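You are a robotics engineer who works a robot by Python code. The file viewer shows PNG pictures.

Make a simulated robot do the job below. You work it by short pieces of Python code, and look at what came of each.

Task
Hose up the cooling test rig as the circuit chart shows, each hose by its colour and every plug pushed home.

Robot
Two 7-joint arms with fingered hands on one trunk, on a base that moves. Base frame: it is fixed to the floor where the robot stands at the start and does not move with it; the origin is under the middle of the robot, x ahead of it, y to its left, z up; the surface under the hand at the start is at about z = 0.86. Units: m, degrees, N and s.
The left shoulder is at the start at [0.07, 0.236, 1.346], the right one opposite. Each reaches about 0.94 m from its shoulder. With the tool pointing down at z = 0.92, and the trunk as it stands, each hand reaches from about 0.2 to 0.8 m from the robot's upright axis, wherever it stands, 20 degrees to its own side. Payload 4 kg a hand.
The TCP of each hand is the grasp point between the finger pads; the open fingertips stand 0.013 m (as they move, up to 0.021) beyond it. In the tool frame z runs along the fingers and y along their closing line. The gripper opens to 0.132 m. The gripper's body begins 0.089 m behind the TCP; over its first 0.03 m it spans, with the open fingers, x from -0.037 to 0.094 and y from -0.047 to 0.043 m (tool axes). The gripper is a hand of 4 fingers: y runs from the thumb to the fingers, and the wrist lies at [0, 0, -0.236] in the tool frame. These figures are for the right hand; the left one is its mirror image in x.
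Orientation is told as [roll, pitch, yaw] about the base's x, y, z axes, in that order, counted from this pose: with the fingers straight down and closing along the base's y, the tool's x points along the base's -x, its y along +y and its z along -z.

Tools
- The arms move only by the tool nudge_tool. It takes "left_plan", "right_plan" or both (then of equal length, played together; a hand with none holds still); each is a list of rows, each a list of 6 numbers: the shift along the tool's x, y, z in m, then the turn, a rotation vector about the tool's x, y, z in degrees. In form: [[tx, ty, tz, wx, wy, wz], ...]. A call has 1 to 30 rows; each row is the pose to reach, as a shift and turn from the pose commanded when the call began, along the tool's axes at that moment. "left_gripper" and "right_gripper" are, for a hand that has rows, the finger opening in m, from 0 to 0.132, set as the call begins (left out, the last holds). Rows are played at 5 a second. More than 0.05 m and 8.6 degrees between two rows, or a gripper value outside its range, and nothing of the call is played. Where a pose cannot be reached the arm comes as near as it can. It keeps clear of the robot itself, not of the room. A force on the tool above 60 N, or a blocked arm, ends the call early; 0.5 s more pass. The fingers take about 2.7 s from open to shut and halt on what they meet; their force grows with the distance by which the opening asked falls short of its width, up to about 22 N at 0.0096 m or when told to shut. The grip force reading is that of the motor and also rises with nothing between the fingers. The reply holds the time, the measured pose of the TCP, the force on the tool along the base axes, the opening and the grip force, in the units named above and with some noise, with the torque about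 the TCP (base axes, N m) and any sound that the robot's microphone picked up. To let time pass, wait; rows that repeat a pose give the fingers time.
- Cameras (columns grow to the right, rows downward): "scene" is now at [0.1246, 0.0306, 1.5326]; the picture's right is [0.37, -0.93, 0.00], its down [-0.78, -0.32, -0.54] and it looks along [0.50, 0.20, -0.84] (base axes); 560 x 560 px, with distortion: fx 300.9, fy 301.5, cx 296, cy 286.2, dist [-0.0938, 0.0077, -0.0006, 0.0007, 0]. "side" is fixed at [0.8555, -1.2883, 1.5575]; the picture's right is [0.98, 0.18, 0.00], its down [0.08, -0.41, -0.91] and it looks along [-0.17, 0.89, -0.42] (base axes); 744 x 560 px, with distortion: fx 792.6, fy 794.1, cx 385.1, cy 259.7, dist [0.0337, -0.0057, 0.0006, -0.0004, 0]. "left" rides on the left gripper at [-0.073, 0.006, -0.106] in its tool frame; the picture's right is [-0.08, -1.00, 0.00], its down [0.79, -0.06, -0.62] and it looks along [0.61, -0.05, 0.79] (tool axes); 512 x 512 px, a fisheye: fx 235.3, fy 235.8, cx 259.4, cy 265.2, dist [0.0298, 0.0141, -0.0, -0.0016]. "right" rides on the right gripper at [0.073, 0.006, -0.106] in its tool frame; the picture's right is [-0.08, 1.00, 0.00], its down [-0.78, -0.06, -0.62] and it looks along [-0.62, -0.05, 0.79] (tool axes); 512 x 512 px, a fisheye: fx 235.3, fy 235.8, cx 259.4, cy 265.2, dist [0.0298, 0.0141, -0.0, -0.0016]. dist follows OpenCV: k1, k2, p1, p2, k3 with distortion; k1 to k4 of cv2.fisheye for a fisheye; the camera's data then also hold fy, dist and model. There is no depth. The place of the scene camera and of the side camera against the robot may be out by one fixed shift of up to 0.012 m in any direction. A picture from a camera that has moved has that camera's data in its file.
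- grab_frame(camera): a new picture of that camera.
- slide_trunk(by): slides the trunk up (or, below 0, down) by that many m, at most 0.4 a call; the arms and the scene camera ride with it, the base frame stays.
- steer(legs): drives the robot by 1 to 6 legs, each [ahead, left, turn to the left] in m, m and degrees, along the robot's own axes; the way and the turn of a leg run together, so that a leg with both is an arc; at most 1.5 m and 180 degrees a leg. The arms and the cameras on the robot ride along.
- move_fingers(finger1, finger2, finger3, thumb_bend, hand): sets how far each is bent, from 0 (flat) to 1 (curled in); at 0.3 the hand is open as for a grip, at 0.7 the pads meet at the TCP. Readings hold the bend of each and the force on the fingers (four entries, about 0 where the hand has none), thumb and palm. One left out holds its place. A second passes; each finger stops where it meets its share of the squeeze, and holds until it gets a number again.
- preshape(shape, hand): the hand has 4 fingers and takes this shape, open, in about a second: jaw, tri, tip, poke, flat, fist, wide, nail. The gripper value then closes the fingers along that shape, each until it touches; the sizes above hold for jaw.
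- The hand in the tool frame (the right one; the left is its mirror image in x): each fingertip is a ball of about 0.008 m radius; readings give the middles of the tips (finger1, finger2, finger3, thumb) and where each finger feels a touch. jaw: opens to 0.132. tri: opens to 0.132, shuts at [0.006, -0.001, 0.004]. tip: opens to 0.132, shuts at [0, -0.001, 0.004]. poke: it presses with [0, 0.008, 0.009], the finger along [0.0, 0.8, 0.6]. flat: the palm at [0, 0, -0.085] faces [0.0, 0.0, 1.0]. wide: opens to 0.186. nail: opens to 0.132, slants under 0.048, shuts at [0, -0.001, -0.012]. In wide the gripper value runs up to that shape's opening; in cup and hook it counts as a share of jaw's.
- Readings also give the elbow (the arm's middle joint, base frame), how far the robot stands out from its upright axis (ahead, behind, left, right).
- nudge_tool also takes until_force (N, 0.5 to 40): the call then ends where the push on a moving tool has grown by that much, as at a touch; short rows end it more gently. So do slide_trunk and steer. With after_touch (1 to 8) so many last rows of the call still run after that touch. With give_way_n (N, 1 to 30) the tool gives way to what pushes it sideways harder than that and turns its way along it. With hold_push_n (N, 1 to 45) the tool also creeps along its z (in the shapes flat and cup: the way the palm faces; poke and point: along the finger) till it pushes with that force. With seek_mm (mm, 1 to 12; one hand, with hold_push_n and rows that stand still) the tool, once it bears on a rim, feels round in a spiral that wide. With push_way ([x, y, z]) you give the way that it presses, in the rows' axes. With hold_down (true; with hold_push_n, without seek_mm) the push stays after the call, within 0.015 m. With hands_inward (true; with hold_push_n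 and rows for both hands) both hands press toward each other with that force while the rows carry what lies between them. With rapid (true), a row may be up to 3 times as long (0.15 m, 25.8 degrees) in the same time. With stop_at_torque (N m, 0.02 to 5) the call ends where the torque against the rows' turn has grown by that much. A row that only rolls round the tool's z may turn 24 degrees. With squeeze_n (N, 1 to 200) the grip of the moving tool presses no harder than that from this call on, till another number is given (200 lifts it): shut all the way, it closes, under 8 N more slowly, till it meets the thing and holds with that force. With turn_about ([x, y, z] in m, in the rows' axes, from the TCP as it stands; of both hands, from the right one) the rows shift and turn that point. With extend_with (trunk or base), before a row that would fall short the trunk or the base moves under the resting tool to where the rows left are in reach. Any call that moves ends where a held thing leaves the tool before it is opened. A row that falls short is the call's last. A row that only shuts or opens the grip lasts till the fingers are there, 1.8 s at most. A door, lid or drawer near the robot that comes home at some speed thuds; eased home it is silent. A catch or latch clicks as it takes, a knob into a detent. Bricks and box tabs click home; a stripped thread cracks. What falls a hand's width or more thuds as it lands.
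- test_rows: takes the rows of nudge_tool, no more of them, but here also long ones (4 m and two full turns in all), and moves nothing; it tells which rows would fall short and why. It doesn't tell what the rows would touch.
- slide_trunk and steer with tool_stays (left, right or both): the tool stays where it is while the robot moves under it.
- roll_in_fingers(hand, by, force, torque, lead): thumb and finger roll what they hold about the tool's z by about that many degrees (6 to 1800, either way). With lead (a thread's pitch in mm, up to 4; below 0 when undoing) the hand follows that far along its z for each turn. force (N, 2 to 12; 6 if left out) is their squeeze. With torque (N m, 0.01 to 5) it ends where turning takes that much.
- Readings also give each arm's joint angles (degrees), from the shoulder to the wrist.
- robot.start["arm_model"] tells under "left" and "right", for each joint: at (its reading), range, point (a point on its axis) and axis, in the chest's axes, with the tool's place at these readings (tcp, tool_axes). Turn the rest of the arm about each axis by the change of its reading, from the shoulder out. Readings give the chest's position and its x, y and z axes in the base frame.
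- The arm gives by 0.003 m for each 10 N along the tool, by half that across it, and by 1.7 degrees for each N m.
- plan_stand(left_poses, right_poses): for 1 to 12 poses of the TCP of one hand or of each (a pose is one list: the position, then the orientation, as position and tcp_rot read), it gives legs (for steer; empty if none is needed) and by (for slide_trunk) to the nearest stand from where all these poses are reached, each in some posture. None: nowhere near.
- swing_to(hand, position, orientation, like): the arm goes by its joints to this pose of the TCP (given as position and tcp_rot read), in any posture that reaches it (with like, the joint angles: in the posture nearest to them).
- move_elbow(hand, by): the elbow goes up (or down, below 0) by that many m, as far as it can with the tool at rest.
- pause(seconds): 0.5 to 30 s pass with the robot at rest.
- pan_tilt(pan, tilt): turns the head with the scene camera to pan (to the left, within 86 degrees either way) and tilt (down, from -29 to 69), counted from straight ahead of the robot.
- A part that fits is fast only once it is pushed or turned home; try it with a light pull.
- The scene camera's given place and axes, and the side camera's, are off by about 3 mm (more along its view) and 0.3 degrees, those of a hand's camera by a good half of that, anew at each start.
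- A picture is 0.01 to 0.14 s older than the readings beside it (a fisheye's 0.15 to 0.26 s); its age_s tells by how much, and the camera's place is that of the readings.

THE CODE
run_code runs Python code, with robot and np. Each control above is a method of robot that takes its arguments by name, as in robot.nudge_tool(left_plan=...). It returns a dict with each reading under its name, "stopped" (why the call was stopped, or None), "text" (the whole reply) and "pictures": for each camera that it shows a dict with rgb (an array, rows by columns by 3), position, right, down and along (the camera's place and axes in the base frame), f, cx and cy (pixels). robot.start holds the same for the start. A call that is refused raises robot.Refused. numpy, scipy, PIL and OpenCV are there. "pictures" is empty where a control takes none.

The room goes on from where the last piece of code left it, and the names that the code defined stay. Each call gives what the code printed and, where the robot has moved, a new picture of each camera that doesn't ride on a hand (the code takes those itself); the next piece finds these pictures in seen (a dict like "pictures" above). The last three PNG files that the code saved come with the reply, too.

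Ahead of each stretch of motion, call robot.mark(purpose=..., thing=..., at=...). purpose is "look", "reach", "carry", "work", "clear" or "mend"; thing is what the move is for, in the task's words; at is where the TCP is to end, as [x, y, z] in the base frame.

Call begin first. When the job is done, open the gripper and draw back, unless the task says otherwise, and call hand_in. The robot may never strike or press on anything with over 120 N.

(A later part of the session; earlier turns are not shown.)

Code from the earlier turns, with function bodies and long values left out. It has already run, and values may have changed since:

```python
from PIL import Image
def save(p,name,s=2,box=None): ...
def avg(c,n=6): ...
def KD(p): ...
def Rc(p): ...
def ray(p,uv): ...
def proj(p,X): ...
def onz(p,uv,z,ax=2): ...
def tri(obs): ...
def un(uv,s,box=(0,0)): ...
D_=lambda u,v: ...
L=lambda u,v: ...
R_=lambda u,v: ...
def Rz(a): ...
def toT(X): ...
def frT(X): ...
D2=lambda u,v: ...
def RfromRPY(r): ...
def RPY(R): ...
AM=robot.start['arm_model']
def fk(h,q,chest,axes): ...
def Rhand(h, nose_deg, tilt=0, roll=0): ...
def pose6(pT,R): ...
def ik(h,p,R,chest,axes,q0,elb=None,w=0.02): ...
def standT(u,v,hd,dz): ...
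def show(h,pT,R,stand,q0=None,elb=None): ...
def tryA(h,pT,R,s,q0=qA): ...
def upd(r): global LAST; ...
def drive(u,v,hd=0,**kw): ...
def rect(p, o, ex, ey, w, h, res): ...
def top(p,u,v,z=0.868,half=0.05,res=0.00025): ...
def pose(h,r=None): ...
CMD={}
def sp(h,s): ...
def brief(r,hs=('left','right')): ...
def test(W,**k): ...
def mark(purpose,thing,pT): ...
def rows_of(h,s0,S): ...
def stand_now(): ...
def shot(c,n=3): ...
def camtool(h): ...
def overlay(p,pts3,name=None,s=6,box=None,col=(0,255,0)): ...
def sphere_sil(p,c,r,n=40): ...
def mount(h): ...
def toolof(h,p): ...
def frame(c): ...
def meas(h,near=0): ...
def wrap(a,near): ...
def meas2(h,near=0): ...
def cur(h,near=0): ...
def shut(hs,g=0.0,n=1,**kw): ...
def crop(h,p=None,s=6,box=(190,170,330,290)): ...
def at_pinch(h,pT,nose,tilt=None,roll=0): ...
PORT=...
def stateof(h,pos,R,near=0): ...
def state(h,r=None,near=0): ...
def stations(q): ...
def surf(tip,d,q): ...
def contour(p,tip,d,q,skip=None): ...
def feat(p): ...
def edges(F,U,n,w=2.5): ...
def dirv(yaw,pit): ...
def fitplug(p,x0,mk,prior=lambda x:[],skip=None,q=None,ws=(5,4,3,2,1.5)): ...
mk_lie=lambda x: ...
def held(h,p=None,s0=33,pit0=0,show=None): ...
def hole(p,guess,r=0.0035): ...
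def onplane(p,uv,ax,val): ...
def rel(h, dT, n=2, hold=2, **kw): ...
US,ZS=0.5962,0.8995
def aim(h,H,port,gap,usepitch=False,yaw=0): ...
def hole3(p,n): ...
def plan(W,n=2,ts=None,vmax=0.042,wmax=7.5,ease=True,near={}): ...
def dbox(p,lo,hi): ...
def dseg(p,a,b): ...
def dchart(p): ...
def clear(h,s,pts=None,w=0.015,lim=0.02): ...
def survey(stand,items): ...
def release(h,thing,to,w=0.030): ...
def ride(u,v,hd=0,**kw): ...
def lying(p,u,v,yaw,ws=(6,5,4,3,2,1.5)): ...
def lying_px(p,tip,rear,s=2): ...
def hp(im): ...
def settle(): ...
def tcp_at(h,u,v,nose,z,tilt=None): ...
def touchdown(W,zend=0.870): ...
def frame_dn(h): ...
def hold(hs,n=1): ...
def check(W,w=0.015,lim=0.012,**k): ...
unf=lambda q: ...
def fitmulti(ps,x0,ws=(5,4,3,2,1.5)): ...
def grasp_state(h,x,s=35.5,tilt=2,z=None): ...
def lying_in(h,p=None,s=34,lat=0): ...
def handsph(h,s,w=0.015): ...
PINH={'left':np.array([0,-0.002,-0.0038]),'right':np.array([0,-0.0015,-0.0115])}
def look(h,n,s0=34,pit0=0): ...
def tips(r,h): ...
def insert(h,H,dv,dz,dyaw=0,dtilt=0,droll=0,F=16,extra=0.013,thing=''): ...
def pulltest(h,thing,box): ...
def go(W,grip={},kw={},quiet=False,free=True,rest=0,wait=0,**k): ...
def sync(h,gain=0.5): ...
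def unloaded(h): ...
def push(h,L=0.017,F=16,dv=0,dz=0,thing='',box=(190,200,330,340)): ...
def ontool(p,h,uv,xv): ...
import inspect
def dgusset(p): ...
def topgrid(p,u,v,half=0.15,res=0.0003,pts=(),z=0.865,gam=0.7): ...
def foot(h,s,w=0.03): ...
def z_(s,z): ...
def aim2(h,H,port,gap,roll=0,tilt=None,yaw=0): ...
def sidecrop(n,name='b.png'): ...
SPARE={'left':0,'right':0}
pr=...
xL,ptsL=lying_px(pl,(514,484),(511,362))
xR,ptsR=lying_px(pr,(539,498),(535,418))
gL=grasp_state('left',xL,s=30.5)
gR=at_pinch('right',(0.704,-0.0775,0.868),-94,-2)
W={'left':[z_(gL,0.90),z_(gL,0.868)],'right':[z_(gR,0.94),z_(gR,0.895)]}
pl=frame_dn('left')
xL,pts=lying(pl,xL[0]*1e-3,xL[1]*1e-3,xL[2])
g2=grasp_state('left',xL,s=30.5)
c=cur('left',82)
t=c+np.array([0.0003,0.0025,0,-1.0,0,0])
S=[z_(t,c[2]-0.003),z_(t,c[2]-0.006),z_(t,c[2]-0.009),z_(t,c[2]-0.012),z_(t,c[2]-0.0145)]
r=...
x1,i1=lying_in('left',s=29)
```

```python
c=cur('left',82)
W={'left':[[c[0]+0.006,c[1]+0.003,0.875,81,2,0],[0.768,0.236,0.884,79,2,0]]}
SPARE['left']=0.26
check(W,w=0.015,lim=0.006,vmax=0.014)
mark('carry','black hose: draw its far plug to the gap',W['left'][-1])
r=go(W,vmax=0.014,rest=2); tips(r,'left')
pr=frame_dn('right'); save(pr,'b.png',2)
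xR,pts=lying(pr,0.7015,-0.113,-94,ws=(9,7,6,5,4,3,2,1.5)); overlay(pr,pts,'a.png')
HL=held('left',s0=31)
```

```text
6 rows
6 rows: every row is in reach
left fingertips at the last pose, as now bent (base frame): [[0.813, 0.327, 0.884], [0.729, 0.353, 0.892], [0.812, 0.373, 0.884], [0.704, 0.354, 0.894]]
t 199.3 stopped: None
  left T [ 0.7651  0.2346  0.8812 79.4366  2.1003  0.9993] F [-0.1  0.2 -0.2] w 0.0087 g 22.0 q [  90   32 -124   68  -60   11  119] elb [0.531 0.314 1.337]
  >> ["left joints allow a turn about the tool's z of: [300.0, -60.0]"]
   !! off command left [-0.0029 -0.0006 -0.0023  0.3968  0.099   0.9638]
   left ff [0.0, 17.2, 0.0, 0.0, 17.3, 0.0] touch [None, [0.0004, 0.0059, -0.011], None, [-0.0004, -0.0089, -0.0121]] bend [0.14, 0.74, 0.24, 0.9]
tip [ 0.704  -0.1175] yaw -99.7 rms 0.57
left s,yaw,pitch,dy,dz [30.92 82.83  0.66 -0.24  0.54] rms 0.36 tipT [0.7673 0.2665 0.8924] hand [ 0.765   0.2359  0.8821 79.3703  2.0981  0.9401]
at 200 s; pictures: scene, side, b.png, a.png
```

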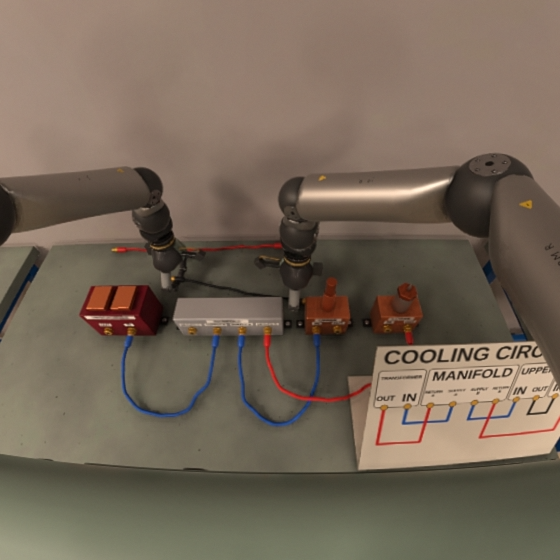

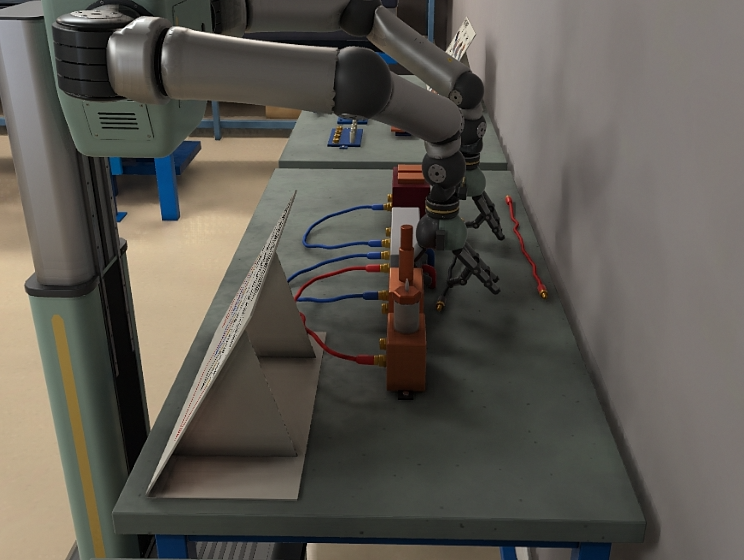

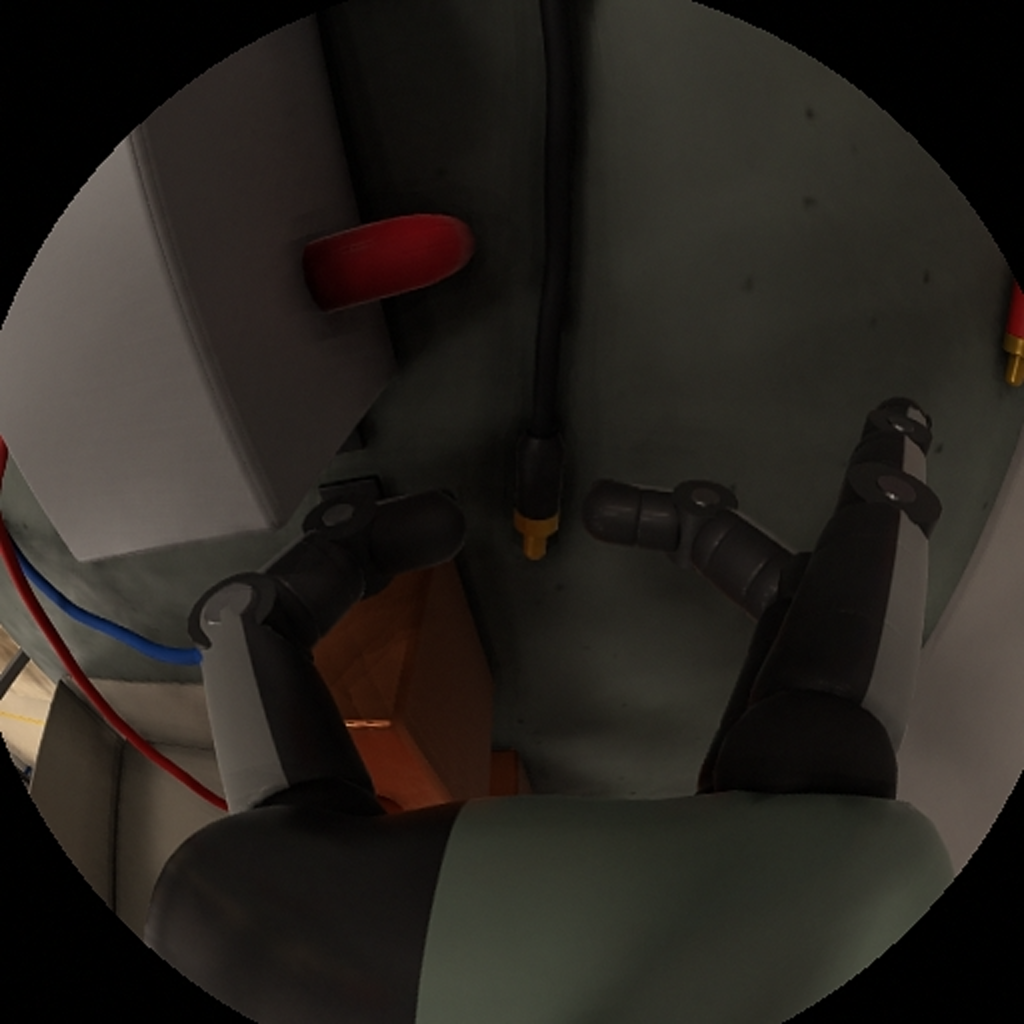

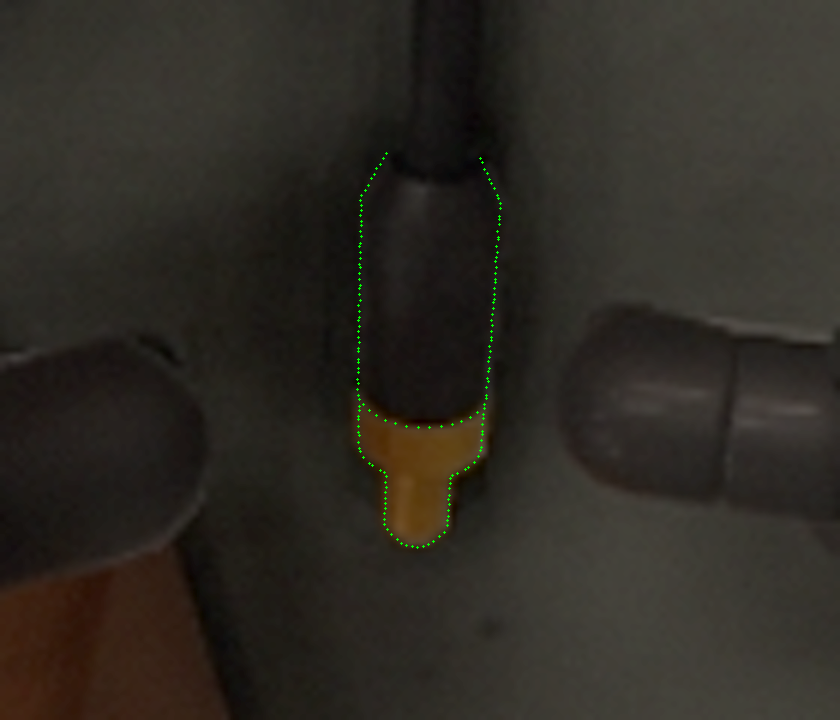

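```python
gR=grasp_state('right',xR,s=32.5,tilt=-2); print(gR.round(4),clear('right',gR,w=0.028))
mark('reach','black hose, other plug',gR)
r=go({'right':[z_(gR,0.88),z_(gR,0.867)]},n=3,rest=1); tips(r,'right')
pr=frame_dn('right'); xR,pts=lying(pr,xR[0]*1e-3,xR[1]*1e-3,xR[2]); gR=grasp_state('right',xR,s=32.5,tilt=-2); print(gR.round(4),cur('right',-99).round(4))
if max(r['right_finger forces'])<1.5:
    r=go({'right':[z_(gR,0.853)]},kw=dict(until_force=2.5),ease=False,n=5,free=False); tips(r,'right')
x2,i2=lying_in('right',s=32); Image.fromarray(i2).save('a.png')
```

```text
[  0.7101  -0.0852   0.858  -99.6999  -2.       0.    ] {'M': (0.015, 12), 'U': (0.005, 13)}
t 200.5 stopped: None
  right T [  0.7106  -0.0867   0.8661 -99.793   -2.      -0.1999] F [-0.5  0.7  0.2] w 0.0283 g 0.0 q [  83    3 -114   67  -63    4  165] elb [ 0.557 -0.311  1.3  ]
  >> ["right joints allow a turn about the tool's z of: [20.0, -360.0]"]
   right ff [0.0, 0.0, 0.0, 0.1, 0.0, 0.0] touch None bend [0.02, 0.66, 0.01, 0.5]
tip [ 0.7046 -0.1145] yaw -100.8 rms 0.59
[   0.7112   -0.0824    0.858  -100.7612   -2.        0.    ] [  0.7106  -0.0858   0.8665 -99.7352  -1.9543  -0.1393]
t 202.1 stopped: stopped in row 5 (right hand): the force on the tool changed by as much as was asked; the commanded pose now lies on the row's line, as far along as the tool got
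  right T [   0.7108   -0.0846    0.8574 -100.6033   -1.9       0.0999] F [-0.5 -1.3  0.2] w 0.028 g 0.0 q [  82    3 -114   66  -62    3  166] elb [ 0.559 -0.305  1.294]
  >> ["right joints allow a turn about the tool's z of: [20.0, -360.0]", "stopped in row 5 (right hand): the force on the tool changed by as much as was asked; the commanded pose now lies on the row's line, as far along as the tool got"]
   right ff [0.0, 0.4, 0.0, 0.0, 0.1, 0.0] touch [None, [-0.0052, 0.0171, -0.003], None, None] bend [0.02, 0.67, 0.01, 0.5]
right tip [ 0.7028 -0.1174] yaw -101.5 rel yaw -0.9 s 34.8 pin [  0.  -1. -10.] rms 0.61 hand [   0.7108   -0.0831    0.858  -100.6831   -1.9862   -0.005 ]
at 202 s; pictures: scene, side, a.png
```

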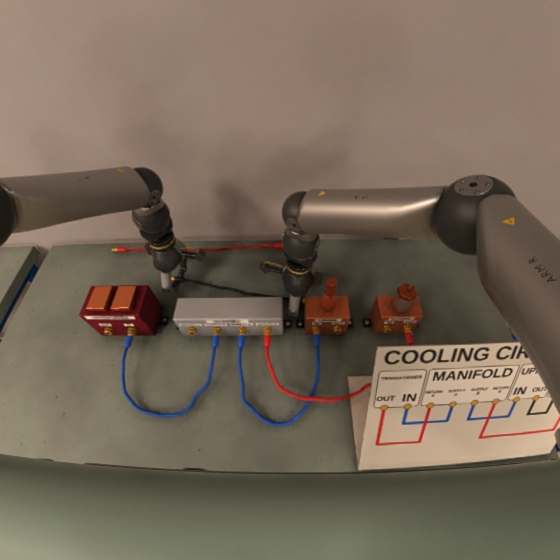

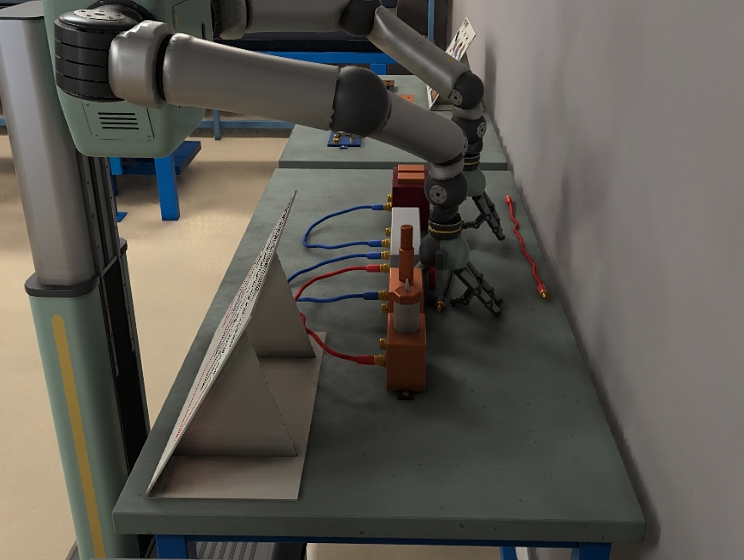

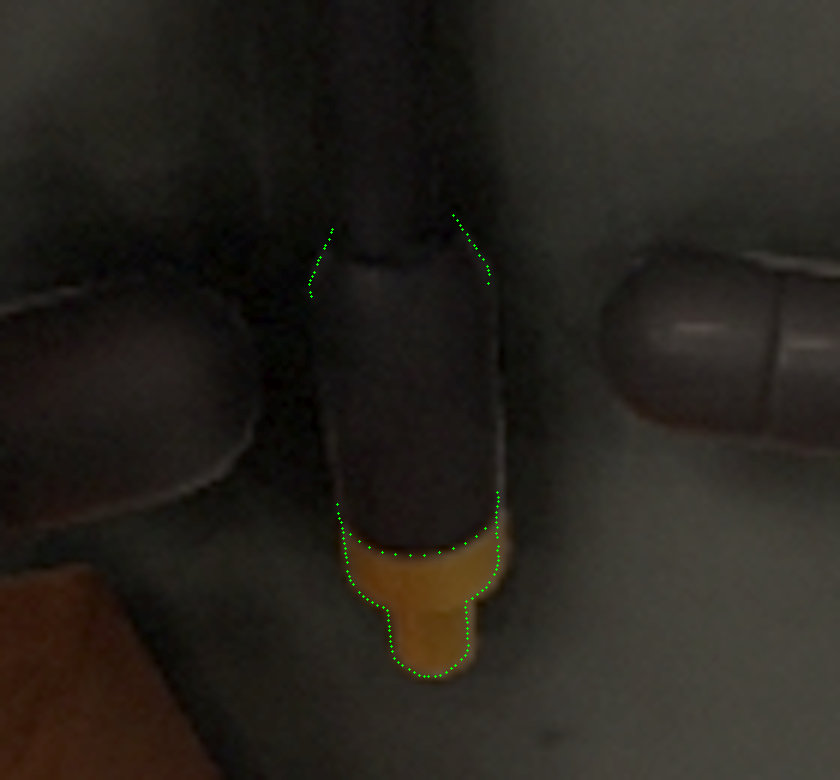

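```python
r=upd(robot.nudge_tool(right_plan=[[-0.0015,0,0.0003,0,0,0]]+[[-0.0015,0,0.0012,0,0,0]]*4,right_gripper=0.0)); CMD.pop('right',None); brief(r,['right']); tips(r,'right'); print(r['right_fingertips'])
x2,i2=lying_in('right',s=33); Image.fromarray(i2).save('a.png')
from scipy.optimize import minimize
def elast(pR,nR,pL,nL,Lh,N=30):
    # planar rod from the right plug's rear to the left plug's rear; nR,nL nose directions (deg)
    a0=np.radians(nR+180); a1=np.radians(nL); ds=Lh/N
    th0=np.linspace(a0,a1,N+2)[1:-1]
    w=np.r_[2,np.ones(N-1),2]
    E=lambda t:(w*np.diff(np.r_[a0,t,a1])**2).sum()
    con=lambda t:(np.array(pR[:2])+ds*np.array([np.cos(t).sum(),np.sin(t).sum()])-pL[:2])*30
    s=minimize(E,th0,constraints=dict(type='eq',fun=con),method='SLSQP',options=dict(maxiter=300))
    t=s.x; P=np.array(pR[:2])+np.vstack([[0,0],np.cumsum(ds*np.c_[np.cos(t),np.sin(t)],0)])
    return P,ds/2/(t[0]-a0),ds/2/(a1-t[-1]),s.success
def rear(s,back): return s[:3]+np.array([-back*np.cos(np.radians(s[3])),-back*np.sin(np.radians(s[3])),0.011])
cl=cur('left',80); cr=cur('right',-100)
rl=rear(cl,0.019); rr=rear(cr,0.0165); print('chord now',np.linalg.norm(rl-rr))
for L_ in [(0.502,-0.013,0.93,85),(0.50,-0.025,0.93,80),(0.50,-0.035,0.93,75),(0.51,-0.03,0.93,70),(0.52,-0.03,0.93,70),(0.52,-0.04,0.93,70),(0.52,-0.05,0.93,70)]:
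    sR=np.array([0.552,-0.301,0.888,0]); P,r0,r1,ok=elast(rear(sR,0.0165),0,rear(np.array(L_),0.019),L_[3],0.288)
    print(L_,ok,'r',round(r0,3),round(r1,3),'u at v=-.283,-.26,-.224',np.interp([-0.283,-0.26,-0.224],P[:,1],P[:,0]).round(3),'umin',P[:,0].min().round(3))
```

```text
t 203.5 stopped: None
  right T [   0.7112   -0.0854    0.8576 -100.8166   -1.9001    0.4997] F [ 2.1 -0.   4.2] w 0.0106 g 22.5 q [  82    3 -114   66  -62    2  166] elb [ 0.561 -0.309  1.29 ]
  >> ["right joints allow a turn about the tool's z of: [20.0, -360.0]"]
   right ff [2.6, 16.1, 1.0, 0.0, 15.9, 0.1] touch [[0.0237, 0.0969, -0.0004], [0.0003, 0.0057, -0.0127], [-0.0231, 0.1004, -0.0032], [-0.0003, -0.0087, -0.0129]] bend [0.05, 0.74, 0.04, 0.55]
[[0.0229, 0.0971, -0.0078], [-0.0001, 0.0106, -0.0124], [-0.0228, 0.0991, -0.0104], [-0.0003, -0.0155, -0.0134]]
right tip [ 0.7057 -0.1181] yaw -102.0 rel yaw -1.3 s 33.2 pin [  0.   -0.6 -10.1] rms 0.54 hand [   0.7133   -0.0854    0.8579 -100.7257   -1.9382    0.4599]
chord now 0.29060502236049907
(0.502, -0.013, 0.93, 85) True r -0.024 -0.901 u at v=-.283,-.26,-.224 [0.508 0.498 0.493] umin 0.493
(0.5, -0.025, 0.93, 80) True r -0.039 2.254 u at v=-.283,-.26,-.224 [0.499 0.485 0.476] umin 0.475
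(0.5, -0.035, 0.93, 75) True r -0.054 0.843 u at v=-.283,-.26,-.224 [0.493 0.476 0.465] umin 0.464
(0.51, -0.03, 0.93, 70) True r -0.043 -0.528 u at v=-.283,-.26,-.224 [0.498 0.483 0.473] umin 0.472
(0.52, -0.03, 0.93, 70) True r -0.042 -1.195 u at v=-.283,-.26,-.224 [0.499 0.484 0.476] umin 0.475
(0.52, -0.04, 0.93, 70) True r -0.057 0.448 u at v=-.283,-.26,-.224 [0.492 0.476 0.466] umin 0.466
(0.52, -0.05, 0.93, 70) True r -0.078 0.212 u at v=-.283,-.26,-.224 [0.487 0.468 0.458] umin 0.458
at 203 s; pictures: scene, side, a.png
```

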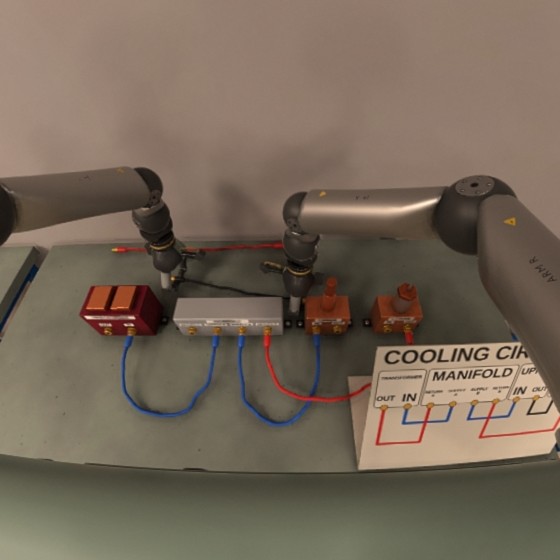

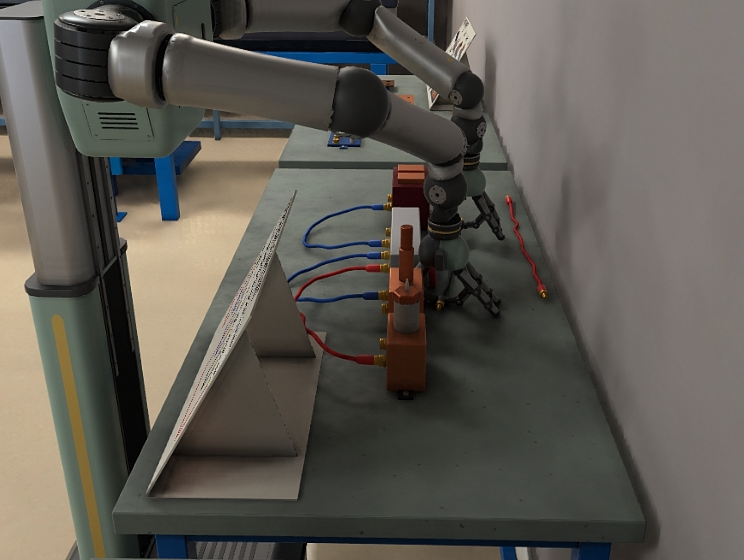

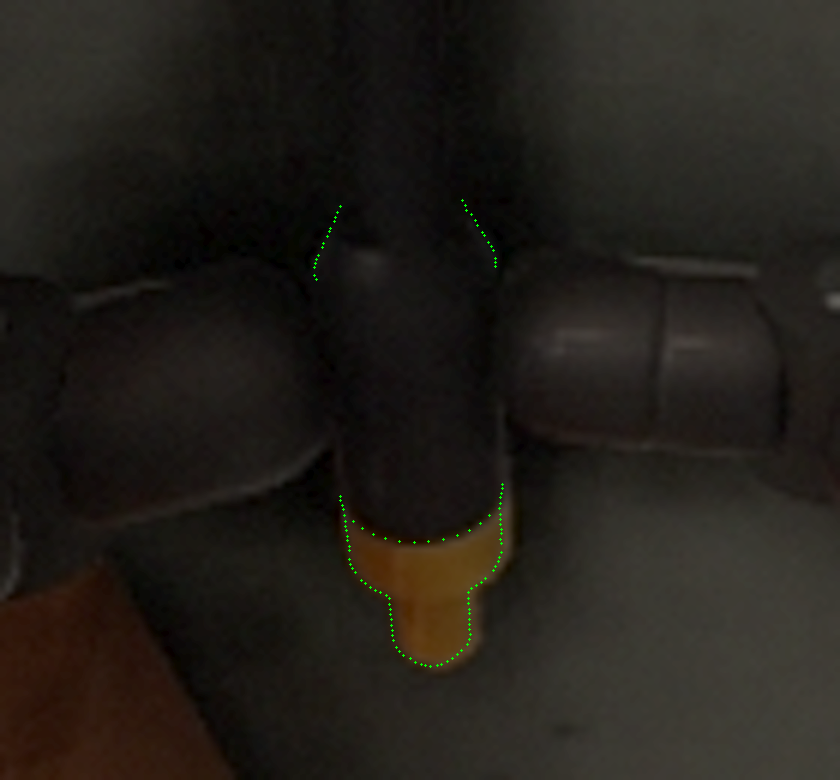

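```python
SPARE={'left':0.2,'right':0.26}
PINH['right']=np.array([0,-0.0015,-0.0115])
aR=at_pinch('right',(US-0.009-0.0335,PORT['L1'][1]+0.003,ZS+0.0005),3,-2,-9); print(aR.round(4))
W={'right':[[cr[0]+0.001,cr[1]+0.002,0.895,-100,-2,0],[0.71,-0.076,0.99,-93,-2,0],[0.645,-0.07,1.03,-62,-2,0],[0.565,-0.12,1.01,-25,-2,-2],[0.555,-0.22,0.96,-3,-2,-5],[0.554,-0.288,0.925,2,-2,-8],aR],
   'left':[[0.762,0.234,0.912,80,2,0],[0.745,0.234,0.995,78,2,0],[0.665,0.222,1.03,62,2,0],[0.565,0.16,1.025,60,2,0],[0.515,0.052,0.985,70,2,0],[0.497,-0.014,0.955,75,2,0],[0.495,-0.024,0.94,75,2,0]]}
check(W,vmax=0.03,lim=0.012)
s0,S=plan(W,vmax=0.03)
for i,(a,b) in enumerate(zip(S['right'],S['left'])):
    ra,rb=rear(a,0.0165),rear(b,0.019); Lh=np.sqrt(0.291**2-(ra[2]-rb[2])**2); ch=np.linalg.norm((ra-rb)[:2])
    if ch>Lh-0.001: print(i,'taut',round(ch,4),round(Lh,4)); continue
    P,r0,r1,ok=elast(ra,a[3],rb,b[3],Lh,N=20)
    print(i,a[:4].round(3),'slack',round(Lh-ch,3),'r',round(r0,3),round(r1,3),'umin',P[:,0].min().round(3),'u@gusset',np.interp(-0.283,P[:,1],P[:,0]).round(3) if P[0,1]<-0.283 else '')
```

```text
[ 0.5534 -0.2995  0.8901  3.     -2.     -9.    ]
30 rows
   right 0 [   0.713   -0.085    0.86  -100.757   -1.928    0.442] ikerr 0.0 {'U': (0.006, 13)}
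   right 1 [   0.713   -0.085    0.865 -100.708   -1.945    0.339] ikerr 0.0 {'U': (0.006, 13)}
   right 2 [   0.713   -0.085    0.875 -100.536   -1.972    0.173] ikerr 0.0 {'U': (0.007, 13)}
   right 3 [   0.713   -0.084    0.889 -100.17    -1.997    0.017] ikerr 0.0 {'U': (0.011, 11)}
   right 4 [  0.713  -0.083   0.909 -99.523  -2.      0.   ] ikerr 0.0 {'U': (0.011, 11)}
   right 25 [ 0.554 -0.29   0.921  2.194 -2.    -8.168] ikerr 0.0 {'gusset': (0.011, 4)}
   right 26 [ 0.554 -0.296  0.909  2.641 -2.    -8.57 ] ikerr 0.0 {'gusset': (0.006, 4)}
   right 27 [ 0.554 -0.298  0.899  2.877 -2.    -8.821] ikerr 0.0 {'gusset': (0.003, 4)}
   right 28 [ 0.553 -0.299  0.892  2.976 -2.    -8.957] ikerr 0.0 {'gusset': (0.001, 4)}
   right 29 [ 0.553 -0.299  0.89   3.    -2.    -9.   ] ikerr 0.0 {'gusset': (-0.0, 4)}
   left 23 [ 0.504  0.014  0.97  73.208  2.     0.   ] ikerr 0.009 {}
   left 24 [ 0.499 -0.007  0.96  74.714  2.     0.   ] ikerr 0.015 {}
   left 25 [ 0.497 -0.016  0.953 75.     2.     0.   ] ikerr 0.016 {}
   left 26 [ 0.496 -0.021  0.947 75.     2.     0.   ] ikerr 0.016 {}
   left 27 [ 0.495 -0.023  0.943 75.     2.     0.   ] ikerr 0.016 {}
   left 28 [ 0.495 -0.024  0.941 75.     2.     0.   ] ikerr 0.015 {}
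   left 29 [ 0.495 -0.024  0.94  75.     2.     0.   ] ikerr 0.015 {}
  hand gap min 0.105 span [0.326 0.325 0.324 0.322 0.32  0.318 0.315 0.312 0.309 0.305 0.301 0.296 0.291 0.288 0.286 0.284 0.282 0.28  0.278 0.277 0.276 0.276 0.277 0.278
 0.28  0.282 0.283 0.285 0.286 0.286]
30 rows: left hand would fall short: row 24, 25, 26, 27, 28, 29, 30 (row 24: joint 5, 7 at its end (1 is at the shoulder); short by 0.012 m and 1.0 degrees; another posture of the arm reaches the last pose; with extend_with the robot looks for a place from which the rows are in reach)
left fingertips at the last pose, as now bent (base frame): [[0.578, 0.021, 0.939], [0.502, 0.052, 0.951], [0.574, 0.068, 0.937], [0.477, 0.054, 0.952]]
right fingertips at the last pose, as now bent (base frame): [[0.55, -0.12, 0.882], [0.59, -0.198, 0.9], [0.594, -0.107, 0.882], [0.596, -0.223, 0.904]]
0 taut 0.2894 0.29
1 [   0.713   -0.085    0.865 -100.708] slack 0.001 r -0.344 -0.343 umin 0.716 u@gusset 
2 [   0.713   -0.085    0.875 -100.536] slack 0.003 r -0.245 -0.246 umin 0.716 u@gusset 
3 [   0.713   -0.084    0.889 -100.17 ] slack 0.004 r -0.191 -0.191 umin 0.716 u@gusset 
4 [  0.713  -0.083   0.909 -99.523] slack 0.006 r 0.161 0.163 umin 0.709 u@gusset 
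5 [  0.713  -0.081   0.937 -98.168] slack 0.009 r 0.139 0.139 umin 0.702 u@gusset 
6 [  0.712  -0.078   0.967 -96.041] slack 0.012 r 0.123 0.124 umin 0.694 u@gusset 
7 [  0.71   -0.076   0.988 -93.342] slack 0.014 r 0.115 0.117 umin 0.685 u@gusset 
8 [  0.705  -0.074   1.002 -89.141] slack 0.017 r 0.114 0.117 umin 0.672 u@gusset 
9 [  0.691  -0.073   1.014 -82.551] slack 0.02 r 0.123 0.126 umin 0.651 u@gusset 
10 [  0.673  -0.071   1.023 -74.677] slack 0.024 r 0.15 0.144 umin 0.626 u@gusset 
11 [  0.655  -0.07    1.029 -66.647] slack 0.028 r 0.212 0.169 umin 0.601 u@gusset 
12 [  0.639  -0.07    1.03  -59.432] slack 0.031 r 0.326 0.184 umin 0.58 u@gusset 
13 [  0.622  -0.075   1.028 -52.215] slack 0.033 r 1.548 0.206 umin 0.559 u@gusset 
14 [  0.603  -0.083   1.025 -44.872] slack 0.033 r -0.394 0.257 umin 0.539 u@gusset 
15 [  0.586  -0.094   1.021 -37.678] slack 0.033 r -0.165 0.369 umin 0.52 u@gusset 
16 [  0.572  -0.107   1.015 -30.909] slack 0.033 r -0.106 0.676 umin 0.505 u@gusset 
17 [  0.565  -0.12    1.01  -24.839] slack 0.034 r -0.084 2.883 umin 0.495 u@gusset 
18 [  0.561  -0.137   1.002 -19.106] slack 0.035 r -0.072 -2.673 umin 0.487 u@gusset 
19 [  0.559  -0.159   0.991 -13.524] slack 0.035 r -0.063 -1.714 umin 0.481 u@gusset 
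20 [ 0.557 -0.183  0.979 -8.531] slack 0.036 r -0.057 -1.878 umin 0.477 u@gusset 
21 [ 0.555 -0.207  0.966 -4.565] slack 0.035 r -0.052 -2.007 umin 0.474 u@gusset 
22 [ 0.555 -0.231  0.955 -1.923] slack 0.034 r -0.049 -1.41 umin 0.472 u@gusset 
23 [ 0.554 -0.259  0.944  0.077] slack 0.033 r -0.045 -0.962 umin 0.471 u@gusset 
24 [ 0.554 -0.28   0.933  1.44 ] slack 0.03 r -0.042 -0.629 umin 0.471 u@gusset 
25 [ 0.554 -0.29   0.921  2.194] slack 0.029 r -0.039 -0.426 umin 0.472 u@gusset 0.511
26 [ 0.554 -0.296  0.909  2.641] slack 0.027 r -0.036 -0.321 umin 0.474 u@gusset 0.505
27 [ 0.554 -0.298  0.899  2.877] slack 0.026 r -0.034 -0.266 umin 0.475 u@gusset 0.503
28 [ 0.553 -0.299  0.892  2.976] slack 0.025 r -0.033 -0.239 umin 0.476 u@gusset 0.503
29 [ 0.553 -0.299  0.89   3.   ] slack 0.024 r -0.033 -0.23 umin 0.476 u@gusset 0.503
at 203 s; pictures: scene, side
```

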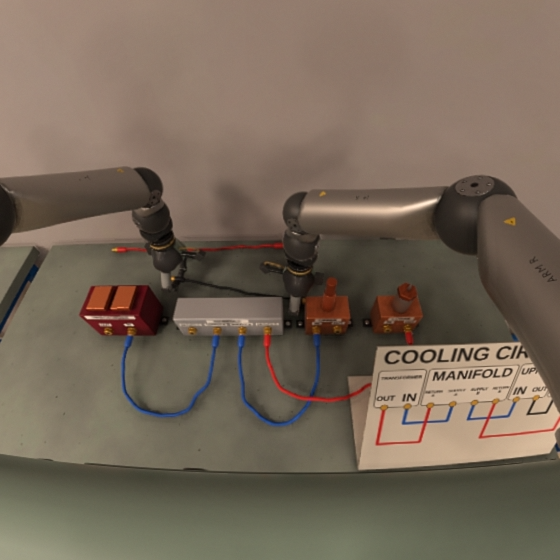

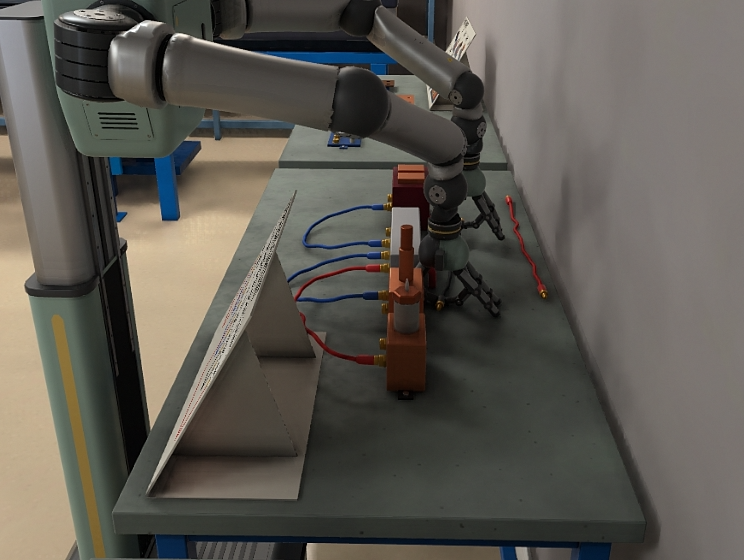

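```python
aR=at_pinch('right',(US-0.009-0.0335,PORT['L1'][1]+0.003,ZS+0.0015),3,-4,-9)
q=np.array([96,14,-126,110,-55,-8,92.])
for L_ in [(0.51,-0.035,0.94,50),(0.51,-0.04,0.94,50),(0.52,-0.04,0.94,45),(0.52,-0.045,0.94,40),(0.51,-0.035,0.94,55),(0.50,-0.04,0.94,50),(0.51,-0.03,0.94,60)]:
    b=np.r_[L_,2,0]; ra,rb=rear(aR,0.0165),rear(b,0.019); Lh=np.sqrt(0.291**2-(ra[2]-rb[2])**2)
    P,r0,r1,ok=elast(ra,aR[3]-4,rb,b[3],Lh,N=24); q1,e,a,pts=ik('left',*sp('left',b),*stand_now(),q)
    print(L_,'r',round(r0,3),round(r1,3),'u',np.interp([-0.283,-0.26,-0.224],P[:,1],P[:,0]).round(3),'ik',round(e,3),q1.round(),clear('left',b,pts))
print(AM['left']['range'])
```

```text
(0.51, -0.035, 0.94, 50) r -0.039 -0.078 u [0.502 0.486 0.474] ik 0.0 [  97.   13. -118.  121.  -66.   -8.  156.] {}
(0.51, -0.04, 0.94, 50) r -0.045 -0.097 u [0.499 0.481 0.469] ik 0.0 [  97.   12. -117.  121.  -66.   -8.  156.] {}
(0.52, -0.04, 0.94, 45) r -0.041 -0.081 u [0.501 0.484 0.472] ik 0.0 [  97.   12. -118.  119.  -65.   -7.  150.] {'U': (0.012, 18)}
(0.52, -0.045, 0.94, 40) r -0.044 -0.073 u [0.499 0.482 0.469] ik 0.0 [  97.   11. -118.  119.  -65.   -7.  145.] {'U': (0.009, 18)}
(0.51, -0.035, 0.94, 55) r -0.042 -0.109 u [0.5   0.484 0.472] ik 0.0 [  97.   13. -117.  121.  -66.   -8.  161.] {'M': (0.014, 18)}
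(0.5, -0.04, 0.94, 50) r -0.045 -0.084 u [0.499 0.481 0.467] ik 0.0 [  97.   11. -118.  122.  -66.   -9.  158.] {}
(0.51, -0.03, 0.94, 60) r -0.038 -0.123 u [0.502 0.487 0.476] ik 0.0 [  97.   14. -117.  122.  -66.   -8.  165.] {'M': (0.007, 18)}
[[-66.0, 170.0], [-23.0, 147.0], [-147.0, 147.0], [2.0, 144.0], [-84.0, 84.0], [-115.0, 115.0], [-172.0, 172.0]]
at 203 s; pictures: none, as the robot has not moved
```

```python
cl=cur('left',80); cr=cur('right',-100)
W={'right':[[cr[0]+0.001,cr[1]+0.002,0.895,-100,-2,0],[0.71,-0.078,0.985,-91,-2,0],[0.645,-0.07,1.03,-60,-2,0],[0.565,-0.12,1.01,-25,-2,-2],[0.555,-0.22,0.96,-3,-3,-5],[0.554,-0.288,0.925,2,-4,-8],aR],
   'left':[[0.762,0.234,0.912,79,2,0],[0.745,0.232,0.99,73,2,0],[0.668,0.219,1.03,56,2,0],[0.57,0.15,1.025,50,2,0],[0.522,0.04,0.985,50,2,0],[0.511,-0.028,0.955,50,2,0],[0.51,-0.039,0.94,50,2,0]]}
check(W,vmax=0.032,lim=0.012)
s0,S=plan(W,vmax=0.032); rs=[]
for i,(a,b) in enumerate(zip(S['right'],S['left'])):
    ra,rb=rear(a,0.0165),rear(b,0.019); Lh=np.sqrt(0.291**2-(ra[2]-rb[2])**2); ch=np.linalg.norm((ra-rb)[:2])
    if ch>Lh-0.001: rs.append((i,'taut',round(ch-Lh,4))); continue
    P,r0,r1,ok=elast(ra,a[3],rb,b[3],Lh,N=16); rs.append((i,round(r0,3),round(r1,3)))
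print(rs)
```

```text
27 rows
   right 0 [   0.713   -0.085    0.86  -100.757   -1.93     0.434] ikerr 0.0 {'U': (0.006, 13)}
   right 1 [   0.713   -0.085    0.867 -100.693   -1.951    0.306] ikerr 0.0 {'U': (0.006, 13)}
   right 2 [   0.713   -0.084    0.879 -100.45    -1.982    0.113] ikerr 0.0 {'U': (0.008, 13)}
   right 3 [  0.713  -0.083   0.897 -99.939  -2.      0.   ] ikerr 0.0 {'U': (0.011, 11)}
   right 4 [  0.713  -0.082   0.924 -98.477  -2.      0.   ] ikerr 0.0 {'U': (0.011, 11)}
   right 24 [ 0.553 -0.298  0.901  2.832 -4.    -8.77 ] ikerr 0.0 {'gusset': (0.008, 4)}
   right 25 [ 0.553 -0.299  0.894  2.967 -4.    -8.945] ikerr 0.0 {'gusset': (0.005, 4)}
   right 26 [ 0.553 -0.3    0.891  3.    -4.    -9.   ] ikerr 0.0 {'gusset': (0.004, 4)}
  hand gap min 0.097 span [0.326 0.325 0.323 0.321 0.319 0.316 0.312 0.308 0.303 0.298 0.292 0.287 0.283 0.279 0.275 0.271 0.268 0.265 0.264 0.263 0.263 0.264 0.265 0.266
 0.267 0.268 0.269]
27 rows: every row is in reach
left fingertips at the last pose, as now bent (base frame): [[0.573, -0.025, 0.939], [0.517, 0.035, 0.951], [0.589, 0.019, 0.937], [0.496, 0.048, 0.952]]
right fingertips at the last pose, as now bent (base frame): [[0.549, -0.12, 0.884], [0.59, -0.198, 0.901], [0.594, -0.107, 0.882], [0.596, -0.223, 0.906]]
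[(0, 'taut', np.float64(-0.0007)), (1, np.float64(-0.323), np.float64(-0.322)), (2, np.float64(0.229), np.float64(0.232)), (3, np.float64(0.18), np.float64(0.181)), (4, np.float64(0.15), np.float64(0.155)), (5, np.float64(0.135), np.float64(0.142)), (6, np.float64(0.128), np.float64(0.139)), (7, np.float64(0.128), np.float64(0.143)), (8, np.float64(0.144), np.float64(0.161)), (9, np.float64(0.188), np.float64(0.195)), (10, np.float64(0.305), np.float64(0.248)), (11, np.float64(0.803), np.float64(0.301)), (12, np.float64(-0.705), np.float64(0.427)), (13, np.float64(-0.223), np.float64(0.843)), (14, np.float64(-0.134), np.float64(15.237)), (15, np.float64(-0.104), np.float64(-1.105)), (16, np.float64(-0.089), np.float64(-0.539)), (17, np.float64(-0.074), np.float64(-0.306)), (18, np.float64(-0.063), np.float64(-0.205)), (19, np.float64(-0.056), np.float64(-0.157)), (20, np.float64(-0.052), np.float64(-0.133)), (21, np.float64(-0.048), np.float64(-0.115)), (22, np.float64(-0.045), np.float64(-0.104)), (23, np.float64(-0.043), np.float64(-0.098)), (24, np.float64(-0.041), np.float64(-0.093)), (25, np.float64(-0.04), np.float64(-0.089)), (26, np.float64(-0.04), np.float64(-0.088))]
at 203 s; pictures: scene, side
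```

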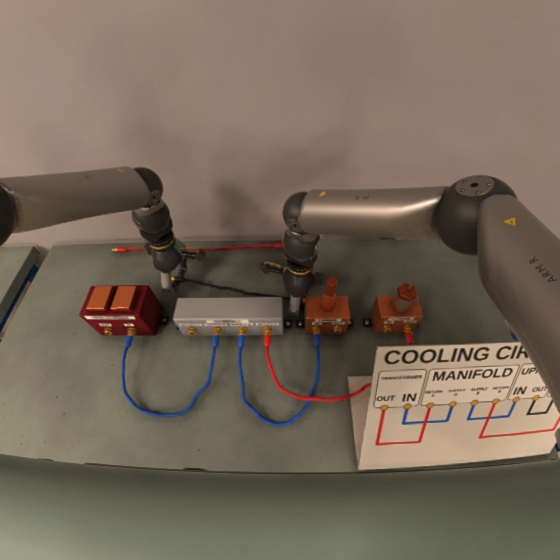

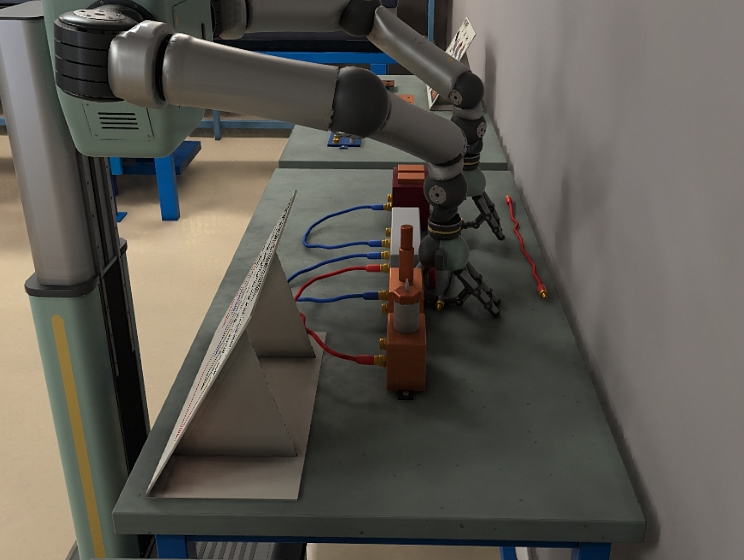

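```python
Wa={h:W[h][:5] for h in W}; Wb={h:W[h][5:] for h in W}
mark('carry','black hose to LOWER IN and UPPER OUT',aR)
r=go(Wa,vmax=0.032,rest=1)
for h in ('left','right'): tips(r,h); print(r[h+'_moment'],r[h+'_fingertips'])
HL=held('left',s0=31); HR=held('right',s0=33)
Image.fromarray(np.hstack([overlay(HL['p'],HL['pts'],box=(190,200,330,330)),overlay(HR['p'],HR['pts'],box=(190,200,330,330))])).save('a.png')
save(HR['p'],'b.png',2); save(frame('side'),'c.png',6,(240,190,420,400))
```

```text
t 209.1 stopped: None
  right T [ 0.5556 -0.2206  0.9582 -2.923  -3.3116 -4.792 ] F [-0.4 -0.3 -1.5] w 0.0086 g 22.1 q [ 102   25 -122  118  -66    1   92] elb [ 0.538 -0.439  1.406]
  left T [ 0.5201  0.041   0.9819 50.0033  1.9     0.0999] F [0.1 0.4 0.7] w 0.0085 g 21.7 q [ 103   28 -117  130  -69   -6  150] elb [0.537 0.287 1.411]
  >> ["left joints allow a turn about the tool's z of: [320.0, -20.0]", "right joints allow a turn about the tool's z of: [80.0, -270.0]"]
   left ff [0.0, 16.9, 0.0, 0.0, 16.9, 0.0] touch [None, [-0.0002, 0.006, -0.0118], None, [-0.0005, -0.0087, -0.0124]] bend [0.14, 0.74, 0.24, 0.9]
[0.02, 0.0, 0.01] [[-0.0231, 0.0889, -0.0011], [-0.0004, 0.0101, -0.0119], [0.0233, 0.0805, 0.0026], [-0.0001, -0.0148, -0.0127]]
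   right ff [0.1, 18.6, 0.1, 0.1, 18.0, 0.0] touch [None, [-0.0006, 0.0058, -0.0123], None, [0.0004, -0.0088, -0.0128]] bend [0.15, 0.74, 0.27, 0.9]
[0.01, 0.0, -0.06] [[0.0227, 0.0895, -0.0006], [-0.0001, 0.0111, -0.0121], [-0.0234, 0.0767, 0.0042], [0.0003, -0.0146, -0.0126]]
left s,yaw,pitch,dy,dz [31.49 53.06  2.88 -0.14  1.99] rms 0.3 tipT [0.54   0.066  0.9935] hand [ 0.5226  0.0401  0.9834 49.9331  1.9037  0.077 ]
right s,yaw,pitch,dy,dz [33.52 -7.17 -6.33  1.03  0.08] rms 0.45 tipT [ 0.5886 -0.2232  0.9676] hand [ 0.5549 -0.2195  0.9599 -2.9407 -3.2535 -4.8138]
at 214 s; pictures: scene, side, a.png, b.png, c.png
```

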